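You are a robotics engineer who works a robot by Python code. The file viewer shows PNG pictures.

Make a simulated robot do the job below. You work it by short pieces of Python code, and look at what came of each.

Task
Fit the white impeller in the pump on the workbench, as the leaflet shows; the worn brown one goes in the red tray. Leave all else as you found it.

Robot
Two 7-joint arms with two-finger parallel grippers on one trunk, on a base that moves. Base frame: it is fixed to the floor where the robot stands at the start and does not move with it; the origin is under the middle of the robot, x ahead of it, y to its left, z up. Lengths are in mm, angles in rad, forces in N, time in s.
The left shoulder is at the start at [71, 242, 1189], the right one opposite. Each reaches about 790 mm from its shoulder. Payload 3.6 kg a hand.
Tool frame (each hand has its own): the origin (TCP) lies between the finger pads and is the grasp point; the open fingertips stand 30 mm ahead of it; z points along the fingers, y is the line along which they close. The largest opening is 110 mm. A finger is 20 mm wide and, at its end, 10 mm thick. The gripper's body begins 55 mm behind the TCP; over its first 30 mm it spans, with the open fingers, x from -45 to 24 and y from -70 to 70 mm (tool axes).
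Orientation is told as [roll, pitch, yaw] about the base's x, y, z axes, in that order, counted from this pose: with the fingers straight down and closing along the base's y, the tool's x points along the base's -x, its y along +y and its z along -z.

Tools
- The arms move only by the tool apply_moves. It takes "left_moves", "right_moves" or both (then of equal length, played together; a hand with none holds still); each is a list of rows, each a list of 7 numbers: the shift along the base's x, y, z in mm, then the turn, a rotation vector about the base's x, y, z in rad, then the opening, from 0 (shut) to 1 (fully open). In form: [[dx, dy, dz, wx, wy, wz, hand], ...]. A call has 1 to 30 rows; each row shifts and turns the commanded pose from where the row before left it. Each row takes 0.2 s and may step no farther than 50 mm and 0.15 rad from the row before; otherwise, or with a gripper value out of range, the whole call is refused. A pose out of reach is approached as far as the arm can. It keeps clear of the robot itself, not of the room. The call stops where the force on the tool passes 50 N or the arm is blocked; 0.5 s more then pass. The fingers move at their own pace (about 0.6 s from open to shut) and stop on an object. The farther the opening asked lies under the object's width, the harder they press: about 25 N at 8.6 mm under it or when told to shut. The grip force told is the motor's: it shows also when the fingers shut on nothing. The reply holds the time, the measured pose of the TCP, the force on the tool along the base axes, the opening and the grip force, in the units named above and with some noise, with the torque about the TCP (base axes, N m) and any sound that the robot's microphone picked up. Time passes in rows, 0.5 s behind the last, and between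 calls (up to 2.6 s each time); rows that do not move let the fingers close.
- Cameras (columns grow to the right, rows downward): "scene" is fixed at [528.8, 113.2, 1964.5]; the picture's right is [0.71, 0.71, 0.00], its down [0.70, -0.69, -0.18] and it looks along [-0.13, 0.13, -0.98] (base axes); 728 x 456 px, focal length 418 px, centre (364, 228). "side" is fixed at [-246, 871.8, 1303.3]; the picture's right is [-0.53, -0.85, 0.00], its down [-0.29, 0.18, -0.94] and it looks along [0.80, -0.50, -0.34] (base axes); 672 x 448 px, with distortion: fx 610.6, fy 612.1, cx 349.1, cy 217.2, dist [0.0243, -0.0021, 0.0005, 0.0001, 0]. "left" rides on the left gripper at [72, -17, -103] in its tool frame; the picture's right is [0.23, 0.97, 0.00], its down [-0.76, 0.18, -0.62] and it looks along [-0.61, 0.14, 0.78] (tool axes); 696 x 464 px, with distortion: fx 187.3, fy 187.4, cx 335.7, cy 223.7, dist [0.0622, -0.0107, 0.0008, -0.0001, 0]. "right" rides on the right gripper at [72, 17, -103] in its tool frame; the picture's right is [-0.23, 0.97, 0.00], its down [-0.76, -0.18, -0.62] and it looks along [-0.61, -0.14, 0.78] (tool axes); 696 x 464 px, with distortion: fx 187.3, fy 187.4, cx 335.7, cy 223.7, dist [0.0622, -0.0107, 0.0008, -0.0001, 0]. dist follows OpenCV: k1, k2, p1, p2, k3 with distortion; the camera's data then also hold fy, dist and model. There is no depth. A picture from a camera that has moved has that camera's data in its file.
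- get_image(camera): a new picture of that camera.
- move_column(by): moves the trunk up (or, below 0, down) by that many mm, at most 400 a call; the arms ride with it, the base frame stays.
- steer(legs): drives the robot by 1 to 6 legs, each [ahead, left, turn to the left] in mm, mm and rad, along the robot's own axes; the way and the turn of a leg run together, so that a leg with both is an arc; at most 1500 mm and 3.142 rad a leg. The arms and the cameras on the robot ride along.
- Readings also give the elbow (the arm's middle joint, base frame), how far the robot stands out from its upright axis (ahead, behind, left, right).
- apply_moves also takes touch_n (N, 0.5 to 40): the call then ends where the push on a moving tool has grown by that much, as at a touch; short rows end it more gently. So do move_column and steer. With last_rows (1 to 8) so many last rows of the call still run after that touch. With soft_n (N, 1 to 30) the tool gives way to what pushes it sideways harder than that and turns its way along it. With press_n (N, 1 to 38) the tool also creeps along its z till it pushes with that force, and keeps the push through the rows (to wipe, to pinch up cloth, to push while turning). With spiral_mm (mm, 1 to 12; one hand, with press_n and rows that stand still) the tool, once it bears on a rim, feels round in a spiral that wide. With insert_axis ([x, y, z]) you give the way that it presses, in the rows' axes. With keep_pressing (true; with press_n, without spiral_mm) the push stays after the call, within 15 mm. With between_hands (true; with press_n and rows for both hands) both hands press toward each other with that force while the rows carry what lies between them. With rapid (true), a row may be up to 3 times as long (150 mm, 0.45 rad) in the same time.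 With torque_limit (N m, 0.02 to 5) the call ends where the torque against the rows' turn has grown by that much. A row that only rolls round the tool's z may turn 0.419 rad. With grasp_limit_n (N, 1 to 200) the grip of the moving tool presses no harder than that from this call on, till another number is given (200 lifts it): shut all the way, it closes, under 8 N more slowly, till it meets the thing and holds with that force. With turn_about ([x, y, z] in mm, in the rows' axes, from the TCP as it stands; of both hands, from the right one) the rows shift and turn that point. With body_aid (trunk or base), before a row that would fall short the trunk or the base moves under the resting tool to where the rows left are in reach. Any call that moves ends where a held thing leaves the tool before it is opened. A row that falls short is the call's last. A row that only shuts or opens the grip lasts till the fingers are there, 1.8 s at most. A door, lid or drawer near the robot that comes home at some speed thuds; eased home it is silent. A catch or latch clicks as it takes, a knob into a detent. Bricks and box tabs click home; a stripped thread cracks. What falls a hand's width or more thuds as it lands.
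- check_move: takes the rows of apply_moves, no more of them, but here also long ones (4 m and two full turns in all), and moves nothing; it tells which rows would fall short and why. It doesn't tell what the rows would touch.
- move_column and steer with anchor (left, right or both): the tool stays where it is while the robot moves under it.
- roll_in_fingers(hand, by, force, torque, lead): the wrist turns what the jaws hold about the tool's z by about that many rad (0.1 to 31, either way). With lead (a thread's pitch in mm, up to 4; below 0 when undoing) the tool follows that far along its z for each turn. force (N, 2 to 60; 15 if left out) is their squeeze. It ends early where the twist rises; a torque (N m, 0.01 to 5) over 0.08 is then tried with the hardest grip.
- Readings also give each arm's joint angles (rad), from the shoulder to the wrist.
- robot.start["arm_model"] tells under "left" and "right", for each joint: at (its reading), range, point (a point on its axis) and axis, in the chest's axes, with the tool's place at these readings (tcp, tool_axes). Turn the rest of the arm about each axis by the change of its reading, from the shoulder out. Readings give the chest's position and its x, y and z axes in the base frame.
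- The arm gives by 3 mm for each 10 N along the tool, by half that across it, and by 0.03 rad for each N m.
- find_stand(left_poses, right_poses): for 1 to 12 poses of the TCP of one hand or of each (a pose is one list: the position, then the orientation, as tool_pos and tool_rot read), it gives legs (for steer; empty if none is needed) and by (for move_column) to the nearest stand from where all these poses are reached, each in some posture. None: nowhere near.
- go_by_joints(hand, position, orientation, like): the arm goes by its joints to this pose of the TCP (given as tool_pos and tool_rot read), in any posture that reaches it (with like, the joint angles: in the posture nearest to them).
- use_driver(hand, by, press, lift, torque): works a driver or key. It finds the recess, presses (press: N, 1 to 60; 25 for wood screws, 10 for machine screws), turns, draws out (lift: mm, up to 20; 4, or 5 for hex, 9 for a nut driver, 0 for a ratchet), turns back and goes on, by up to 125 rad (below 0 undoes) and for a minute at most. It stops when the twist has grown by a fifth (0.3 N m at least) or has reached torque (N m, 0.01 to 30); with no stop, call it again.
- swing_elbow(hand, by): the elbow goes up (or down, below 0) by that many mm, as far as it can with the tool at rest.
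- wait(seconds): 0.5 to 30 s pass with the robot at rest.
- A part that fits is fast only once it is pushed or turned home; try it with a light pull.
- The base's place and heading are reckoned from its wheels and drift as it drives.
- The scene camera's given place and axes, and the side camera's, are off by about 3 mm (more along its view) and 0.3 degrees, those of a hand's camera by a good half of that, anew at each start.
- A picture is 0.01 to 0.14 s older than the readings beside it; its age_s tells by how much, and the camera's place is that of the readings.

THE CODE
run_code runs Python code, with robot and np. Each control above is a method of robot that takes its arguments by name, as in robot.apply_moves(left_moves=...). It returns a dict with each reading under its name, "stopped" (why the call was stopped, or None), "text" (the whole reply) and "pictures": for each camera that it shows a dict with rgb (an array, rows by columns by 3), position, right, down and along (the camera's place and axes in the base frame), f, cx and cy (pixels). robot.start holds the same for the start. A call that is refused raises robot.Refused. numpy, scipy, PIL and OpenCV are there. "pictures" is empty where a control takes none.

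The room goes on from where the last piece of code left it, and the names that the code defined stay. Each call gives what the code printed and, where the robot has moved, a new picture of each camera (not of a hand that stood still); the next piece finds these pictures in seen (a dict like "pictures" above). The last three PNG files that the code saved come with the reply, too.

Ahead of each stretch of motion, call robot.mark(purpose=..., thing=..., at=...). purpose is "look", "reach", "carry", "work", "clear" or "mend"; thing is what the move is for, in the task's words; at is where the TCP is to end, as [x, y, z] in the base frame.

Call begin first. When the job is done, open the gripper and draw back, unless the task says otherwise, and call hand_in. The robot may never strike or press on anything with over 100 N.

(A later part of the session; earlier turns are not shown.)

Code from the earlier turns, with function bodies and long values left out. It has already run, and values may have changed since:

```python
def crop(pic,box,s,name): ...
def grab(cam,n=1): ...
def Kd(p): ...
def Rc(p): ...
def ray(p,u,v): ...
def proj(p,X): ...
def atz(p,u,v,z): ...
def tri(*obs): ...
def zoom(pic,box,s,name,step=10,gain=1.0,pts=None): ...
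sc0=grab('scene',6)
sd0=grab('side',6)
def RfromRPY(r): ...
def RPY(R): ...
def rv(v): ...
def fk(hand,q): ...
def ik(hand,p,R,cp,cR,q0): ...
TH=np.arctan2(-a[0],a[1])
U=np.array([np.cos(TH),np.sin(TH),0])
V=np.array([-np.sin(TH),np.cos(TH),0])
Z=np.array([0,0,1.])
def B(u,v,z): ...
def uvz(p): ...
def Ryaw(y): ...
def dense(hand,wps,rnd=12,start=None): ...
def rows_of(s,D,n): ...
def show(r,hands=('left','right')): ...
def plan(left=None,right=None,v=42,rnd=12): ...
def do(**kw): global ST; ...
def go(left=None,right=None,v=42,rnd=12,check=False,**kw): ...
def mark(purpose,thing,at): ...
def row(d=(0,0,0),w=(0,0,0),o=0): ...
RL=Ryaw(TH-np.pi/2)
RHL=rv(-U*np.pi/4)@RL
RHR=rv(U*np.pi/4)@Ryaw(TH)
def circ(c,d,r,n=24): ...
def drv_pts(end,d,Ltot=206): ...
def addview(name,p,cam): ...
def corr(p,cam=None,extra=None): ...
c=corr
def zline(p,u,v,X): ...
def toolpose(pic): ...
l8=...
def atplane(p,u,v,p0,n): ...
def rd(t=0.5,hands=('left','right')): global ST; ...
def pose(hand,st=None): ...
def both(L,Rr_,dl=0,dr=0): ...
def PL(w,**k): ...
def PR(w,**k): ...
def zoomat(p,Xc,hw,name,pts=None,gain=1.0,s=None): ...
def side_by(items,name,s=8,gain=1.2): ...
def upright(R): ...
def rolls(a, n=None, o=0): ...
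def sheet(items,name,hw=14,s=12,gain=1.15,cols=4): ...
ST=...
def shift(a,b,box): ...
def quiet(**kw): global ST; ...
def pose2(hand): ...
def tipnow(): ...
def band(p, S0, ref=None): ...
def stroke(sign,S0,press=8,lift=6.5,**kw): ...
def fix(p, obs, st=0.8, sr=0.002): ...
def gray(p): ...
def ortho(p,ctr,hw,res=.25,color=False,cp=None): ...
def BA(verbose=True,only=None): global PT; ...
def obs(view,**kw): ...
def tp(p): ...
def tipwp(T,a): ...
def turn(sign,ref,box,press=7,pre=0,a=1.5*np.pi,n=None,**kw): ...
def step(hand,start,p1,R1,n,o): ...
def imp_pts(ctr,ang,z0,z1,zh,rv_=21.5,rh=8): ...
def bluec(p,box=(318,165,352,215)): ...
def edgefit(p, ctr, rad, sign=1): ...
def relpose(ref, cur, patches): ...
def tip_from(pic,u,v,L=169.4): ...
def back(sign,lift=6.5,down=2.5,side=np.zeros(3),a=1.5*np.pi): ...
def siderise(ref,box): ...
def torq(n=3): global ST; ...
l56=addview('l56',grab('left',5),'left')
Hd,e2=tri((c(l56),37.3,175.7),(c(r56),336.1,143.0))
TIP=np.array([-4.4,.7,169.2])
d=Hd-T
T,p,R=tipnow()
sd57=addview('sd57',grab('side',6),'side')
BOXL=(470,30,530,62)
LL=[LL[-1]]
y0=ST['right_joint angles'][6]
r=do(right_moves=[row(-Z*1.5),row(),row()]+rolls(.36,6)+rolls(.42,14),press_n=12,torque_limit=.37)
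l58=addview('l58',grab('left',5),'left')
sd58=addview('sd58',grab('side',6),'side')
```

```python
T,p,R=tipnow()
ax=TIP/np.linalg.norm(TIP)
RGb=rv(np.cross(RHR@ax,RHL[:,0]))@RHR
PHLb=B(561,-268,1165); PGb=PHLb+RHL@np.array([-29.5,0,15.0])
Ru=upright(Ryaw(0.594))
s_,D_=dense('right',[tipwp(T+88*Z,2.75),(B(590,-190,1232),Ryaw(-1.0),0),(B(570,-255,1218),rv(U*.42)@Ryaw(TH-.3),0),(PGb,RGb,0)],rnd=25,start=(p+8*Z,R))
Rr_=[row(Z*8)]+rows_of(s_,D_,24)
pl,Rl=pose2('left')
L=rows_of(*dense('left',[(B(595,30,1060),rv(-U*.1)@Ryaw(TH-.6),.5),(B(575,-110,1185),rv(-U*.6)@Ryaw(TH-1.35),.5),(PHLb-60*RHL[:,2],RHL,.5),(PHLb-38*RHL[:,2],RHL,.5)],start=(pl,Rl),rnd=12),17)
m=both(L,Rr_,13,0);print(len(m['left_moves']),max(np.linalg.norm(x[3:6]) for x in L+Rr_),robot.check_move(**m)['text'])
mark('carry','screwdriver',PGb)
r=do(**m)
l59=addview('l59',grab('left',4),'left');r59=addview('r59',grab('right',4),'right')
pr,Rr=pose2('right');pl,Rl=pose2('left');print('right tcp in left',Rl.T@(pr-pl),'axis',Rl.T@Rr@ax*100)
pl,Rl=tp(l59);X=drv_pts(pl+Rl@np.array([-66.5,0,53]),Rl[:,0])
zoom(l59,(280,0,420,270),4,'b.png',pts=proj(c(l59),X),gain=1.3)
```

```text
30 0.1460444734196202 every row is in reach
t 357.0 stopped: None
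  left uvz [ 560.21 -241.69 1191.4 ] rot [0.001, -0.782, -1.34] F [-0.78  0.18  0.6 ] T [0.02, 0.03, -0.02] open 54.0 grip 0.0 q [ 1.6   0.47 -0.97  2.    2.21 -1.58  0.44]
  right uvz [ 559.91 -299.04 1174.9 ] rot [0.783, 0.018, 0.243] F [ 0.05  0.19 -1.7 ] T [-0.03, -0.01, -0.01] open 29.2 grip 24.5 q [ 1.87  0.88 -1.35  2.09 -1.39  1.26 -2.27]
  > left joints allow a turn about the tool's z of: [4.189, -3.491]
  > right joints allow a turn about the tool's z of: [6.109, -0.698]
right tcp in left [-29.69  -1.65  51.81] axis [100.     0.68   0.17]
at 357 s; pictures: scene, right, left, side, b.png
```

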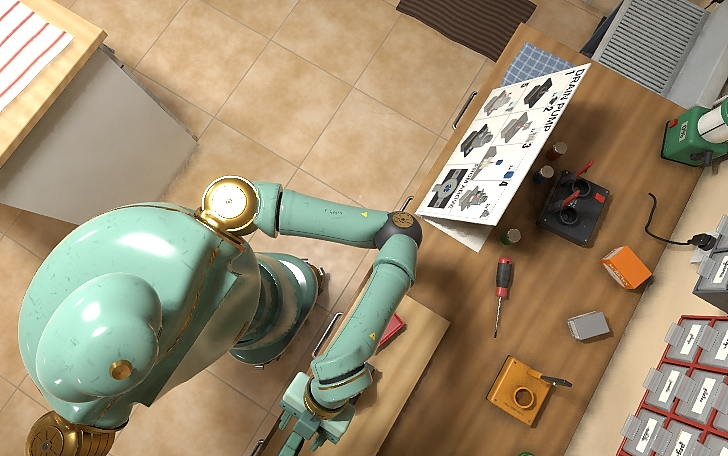

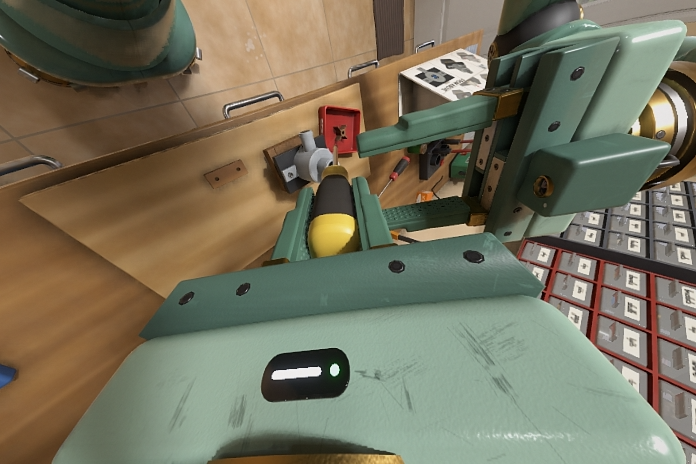

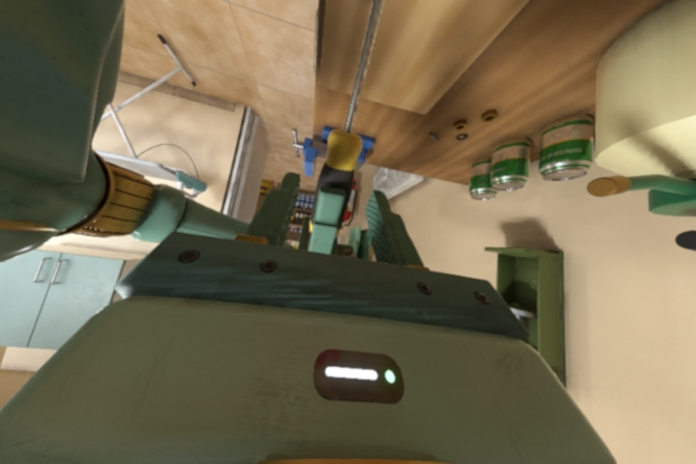

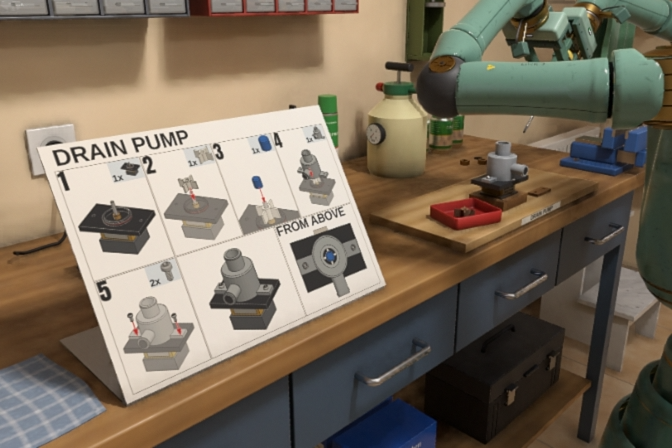

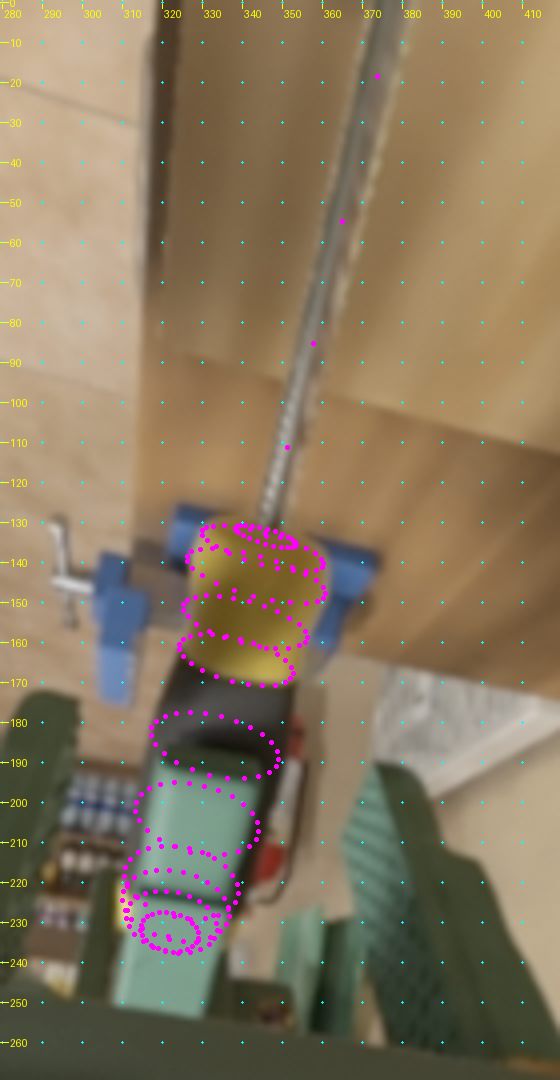

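```python
d=36*RHL[:,2]+0.3*RHL[:,1]
mark('reach','screwdriver',pl+d)
r=do(left_moves=[row(d*.55,o=.45),row(d*.45,o=.45),row(o=.45),row(o=0),row(o=0)])
if r['left_grip_force']>15 and 28<r['left_opening']<35:
    mark('clear','screwdriver',PGb-100*RHL[:,0])
    r=do(right_moves=[row(o=.33),row(o=.45)])
l60=addview('l60',grab('left',3),'left')
side_by([(q,(280,60,400,270)) for q in (l8,l60)],'a.png',4)
```

```text
t 358.7 stopped: None
  left uvz [ 561.29 -267.32 1166.7 ] rot [0.002, -0.785, -1.342] F [0.06 0.7  0.2 ] T [0.0, -0.09, 0.0] open 31.8 grip 25.0 q [ 1.55  0.41 -1.01  2.    2.1  -1.54  0.44]
  > left_mean force: [0.23, -0.08, 0.4]
  > right_mean force: [-0.23, -0.43, -1.25]
  > left joints allow a turn about the tool's z of: [4.014, -3.491]
t 359.7 stopped: None
  right uvz [ 559.98 -298.75 1174.9 ] rot [0.781, 0.02, 0.245] F [0.05 0.19 0.5 ] T [0.03, -0.01, 0.0] open 48.8 grip 0.0 q [ 1.87  0.87 -1.35  2.09 -1.39  1.27 -2.27]
  > left_mean force: [0.07, 0.08, 0.38]
  > right_mean force: [-0.22, -0.05, -0.13]
  > right joints allow a turn about the tool's z of: [6.109, -0.698]
at 360 s; pictures: scene, right, left, side, a.png
```

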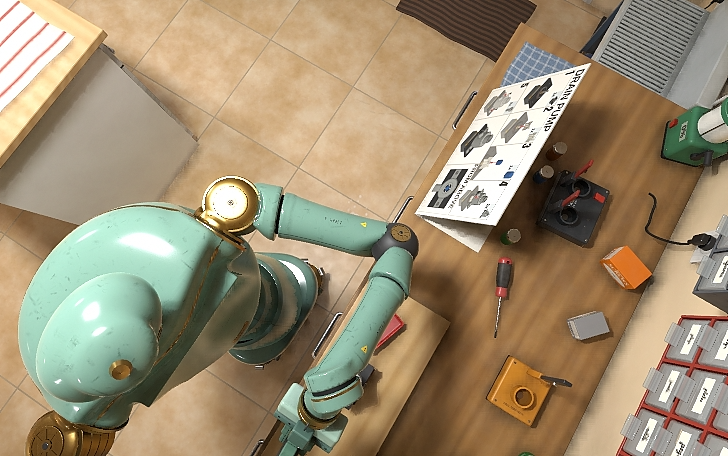

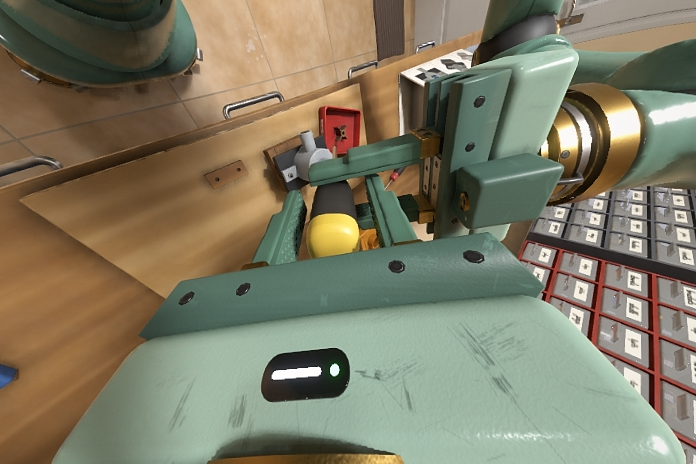

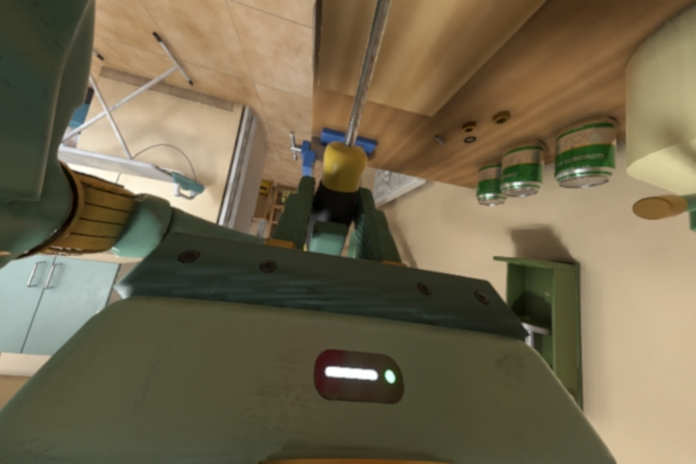

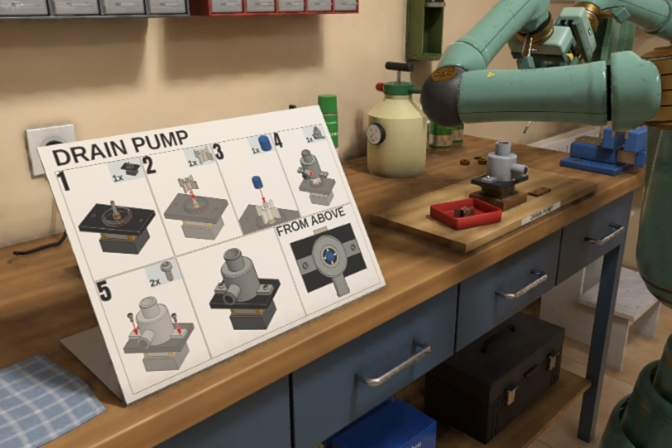

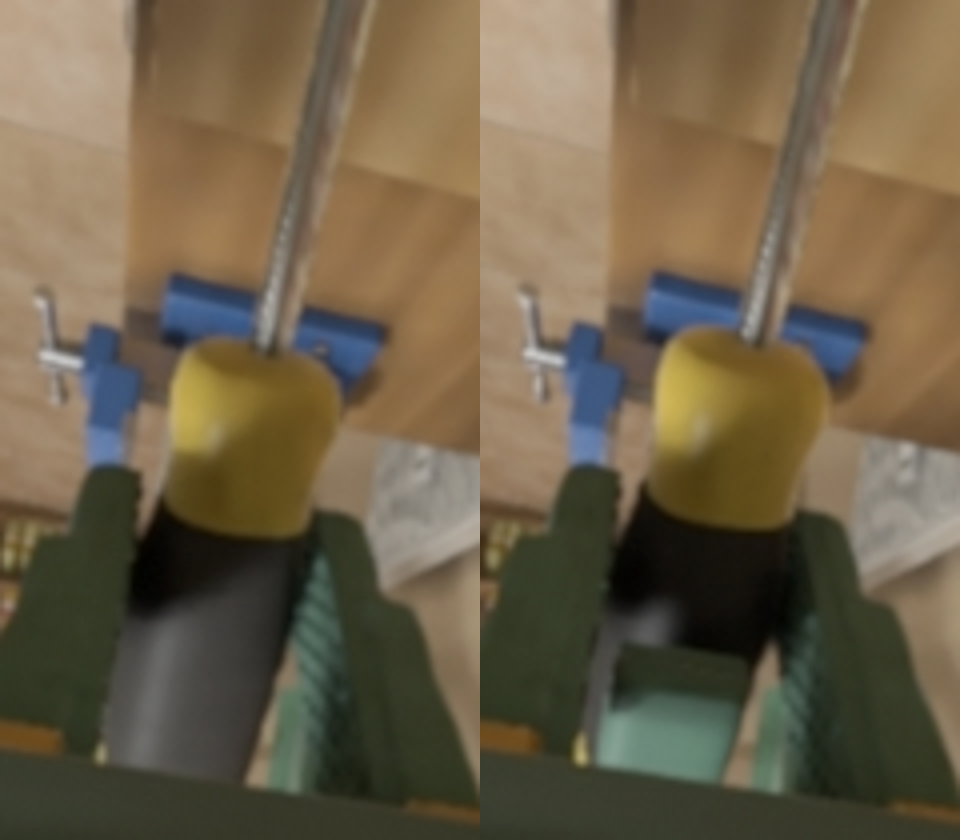

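```python
pr,Rr=pose2('right');pl,Rl=pose2('left')
Rr_=rows_of(*dense('right',[(pr-95*RHL[:,0],Rr,.45),(B(480,-440,1240),rv(U*.4)@Ryaw(TH),1.0)],start=(pr,Rr),rnd=10),9)
RD3=rv(Z*0.03)@rv(-U*0.05)@RL;PD3=B(711,-327,933)
L=rows_of(*dense('left',[(B(688,-297,1118),rv(-U*.3)@RL),(PD3+B(0,2,60),RD3),(PD3+8*Z,RD3)],start=(pl,Rl),rnd=12),14)
m=both(L,Rr_,5,0);print(robot.check_move(**m)['text'])
mark('carry','screwdriver',PD3)
r=do(**m)
if not r['stopped']: r=do(left_moves=[row(-Z*2)]*7,touch_n=2.5)
```

```text
every row is in reach
t 363.9 stopped: None
  left uvz [ 710.03 -325.51  940.7 ] rot [0.002, -0.054, -1.315] F [ 0.6  -0.96 -1.3 ] T [-0.01, -0.02, 0.02] open 31.8 grip 25.2 q [ 1.54 -0.27 -1.45  0.72  1.94 -1.82 -0.  ]
  right uvz [ 479.45 -439.37 1239.6 ] rot [0.402, -0.001, 0.233] F [-0.24 -0.15  0.2 ] T [0.01, -0.01, 0.01] open 110.0 grip 0.2 q [ 2.25  1.15 -1.34  2.16 -1.45  2.   -2.58]
  > left joints allow a turn about the tool's z of: [2.967, -3.142]
  > right joints allow a turn about the tool's z of: [5.585, -0.349]
t 365.8 stopped: stopped in row 7 (left hand): the force on the tool changed by as much as was asked; the commanded pose now lies on the row's line, as far along as the tool got
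  left uvz [ 709.95 -326.31  931.9 ] rot [0.002, -0.054, -1.315] F [-0.46  0.21  0.  ] T [0.01, -0.01, 0.03] open 31.8 grip 25.3 q [ 1.52 -0.27 -1.45  0.69  1.92 -1.8  -0.02]
  > left joints allow a turn about the tool's z of: [2.967, -3.142]
  > stopped in row 7 (left hand): the force on the tool changed by as much as was asked; the commanded pose now lies on the row's line, as far along as the tool got
at 366 s; pictures: scene, right, left, side
```

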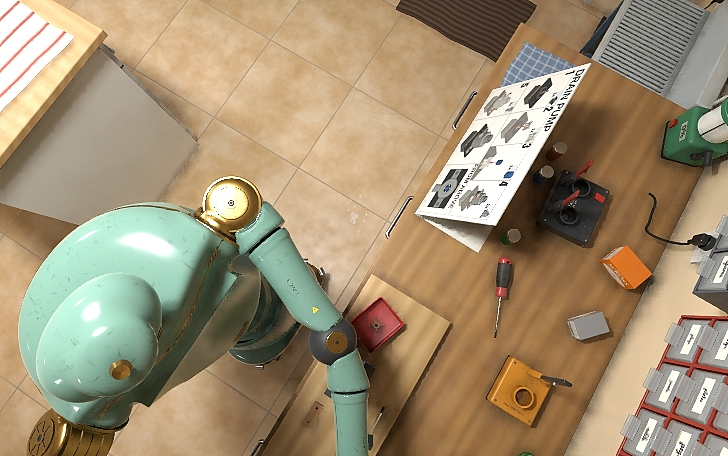

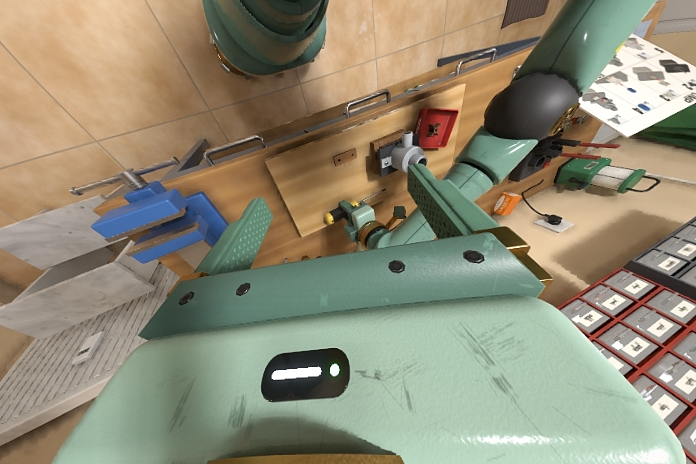

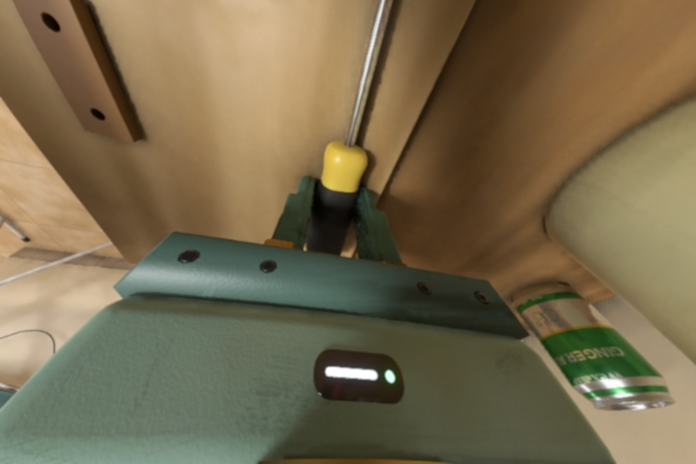

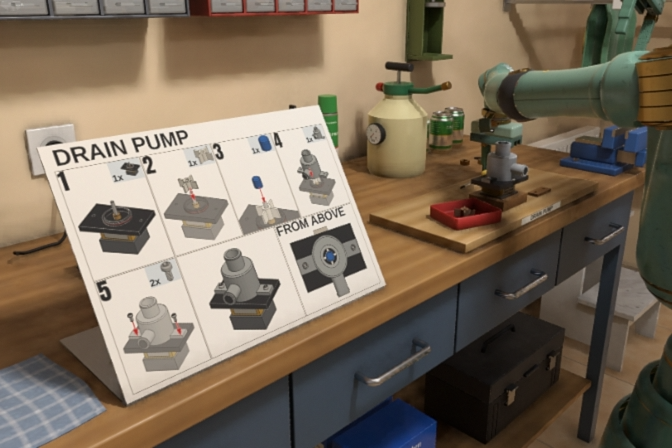

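```python
pl,Rl=pose2('left');PE=B(490,-60,1180)
mark('clear','screwdriver',PE)
r=quiet(left_moves=[row(o=.35),row(o=.47)])
r=do(left_moves=rows_of(*dense('left',[(pl+B(0,3,70),Rl,.5),(B(670,-270,1130),Ryaw(TH-1.25),.9),(PE,Ryaw(TH-.5),1.0)],start=(pl,Rl),rnd=14),14)+[row(o=1)])
sc9=addview('sc9',grab('scene',5),'scene');sd9=addview('sd9',grab('side',5),'side');l99=addview('l99',grab('left',4),'left')
side_by([(q,(290,285,430,456)) for q in (sc0,sc9)],'a.png',5,gain=1.1)
side_by([(q,(415,130,565,235)) for q in (sd0,sd9)],'b.png',5)
```

```text
t 369.9 stopped: None
  left uvz [ 489.01  -60.04 1178.6 ] rot [0.0, 0.002, -0.27] F [0.53 0.08 0.3 ] T [0.0, 0.02, 0.01] open 109.8 grip 0.1 q [ 2.39  0.8  -1.65  2.22  2.85 -1.98  1.56]
  > left joints allow a turn about the tool's z of: [4.538, -1.92]
at 370 s; pictures: scene, left, side, a.png, b.png
```

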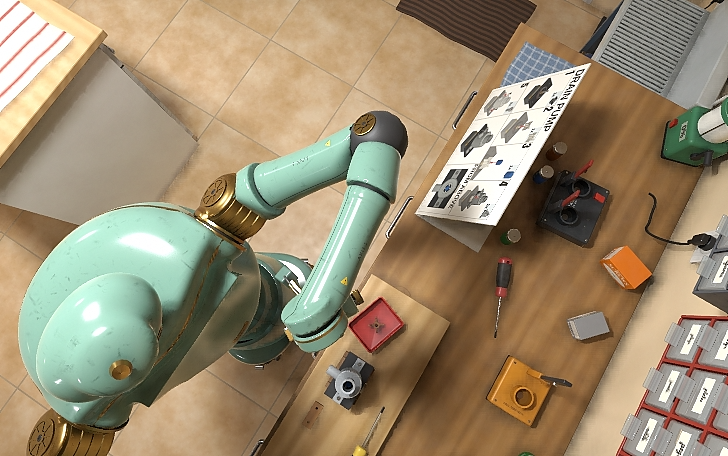

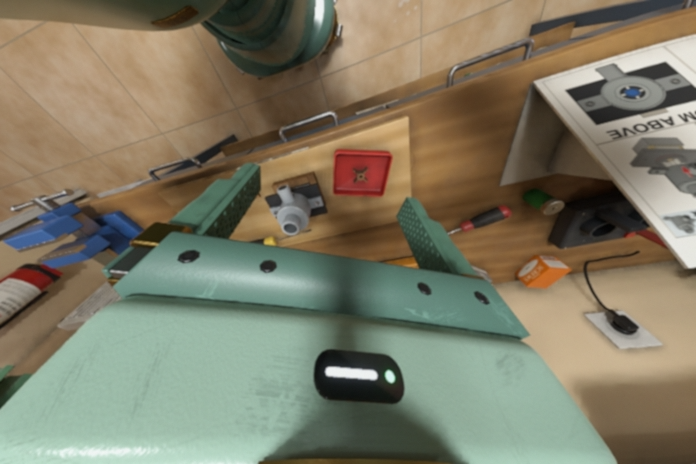

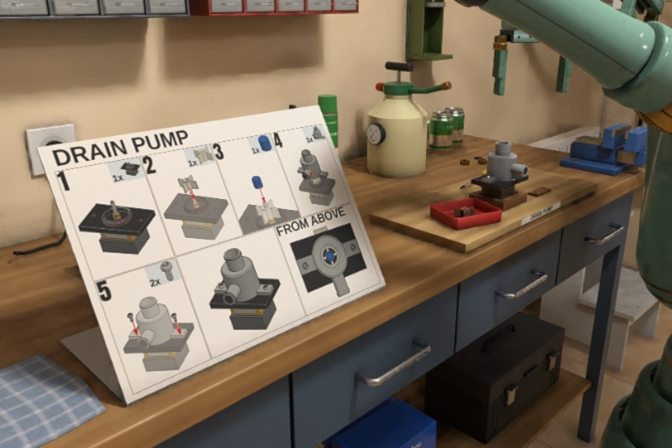

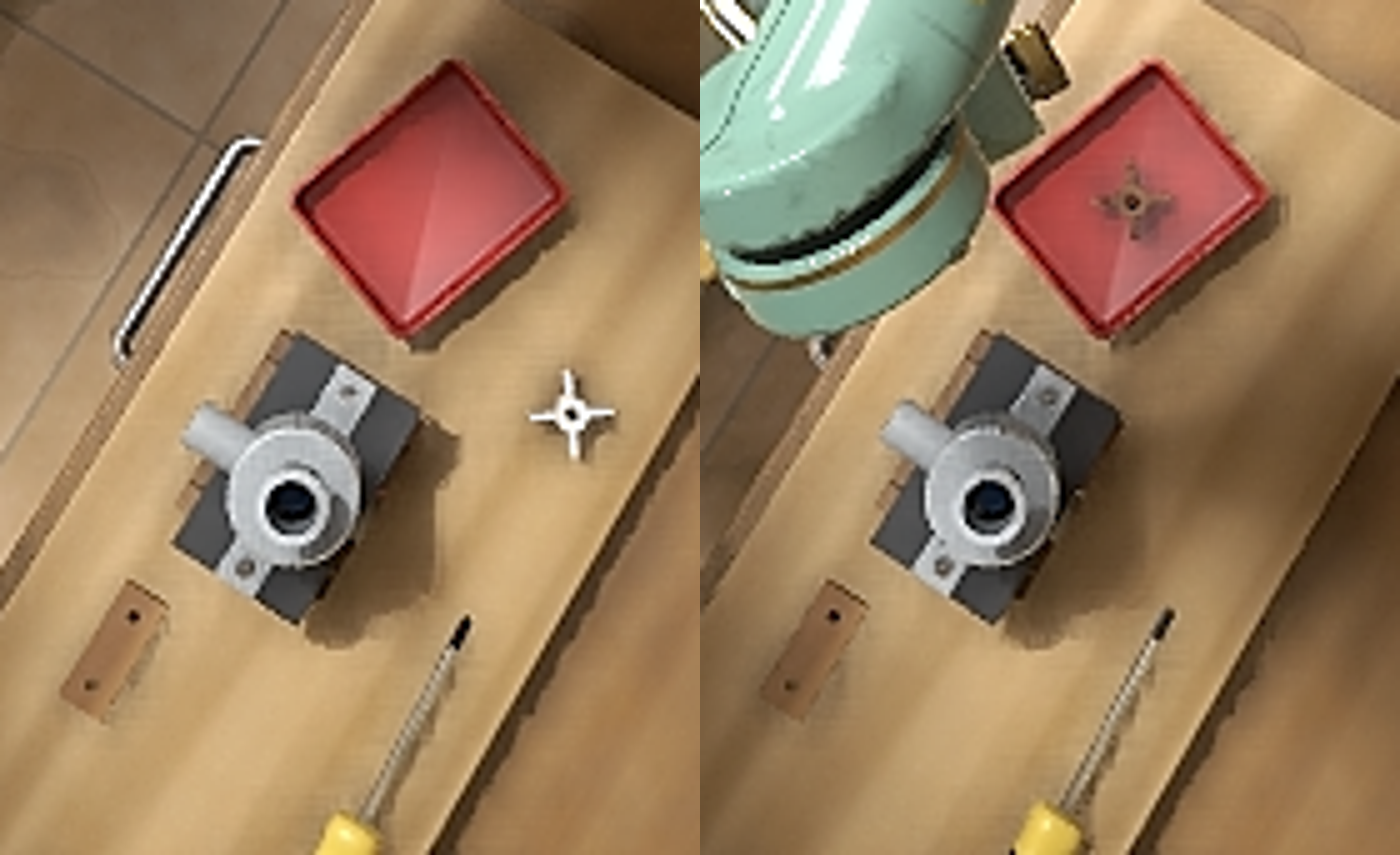

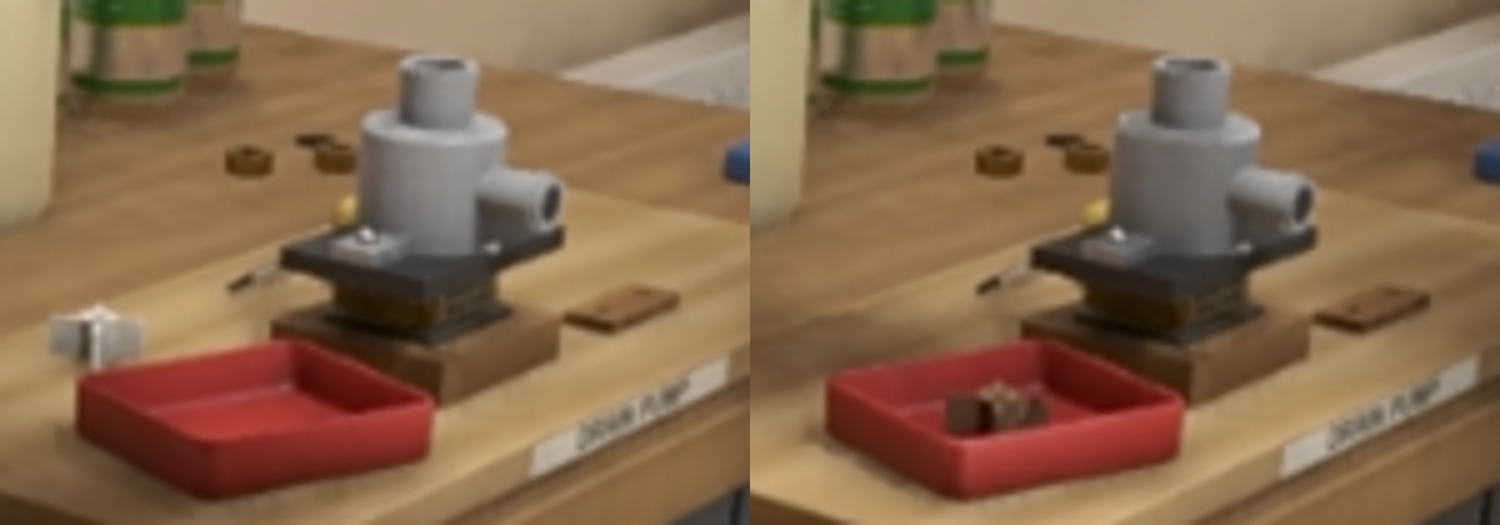

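Request:
hand_in()

```text
Handed in.
```

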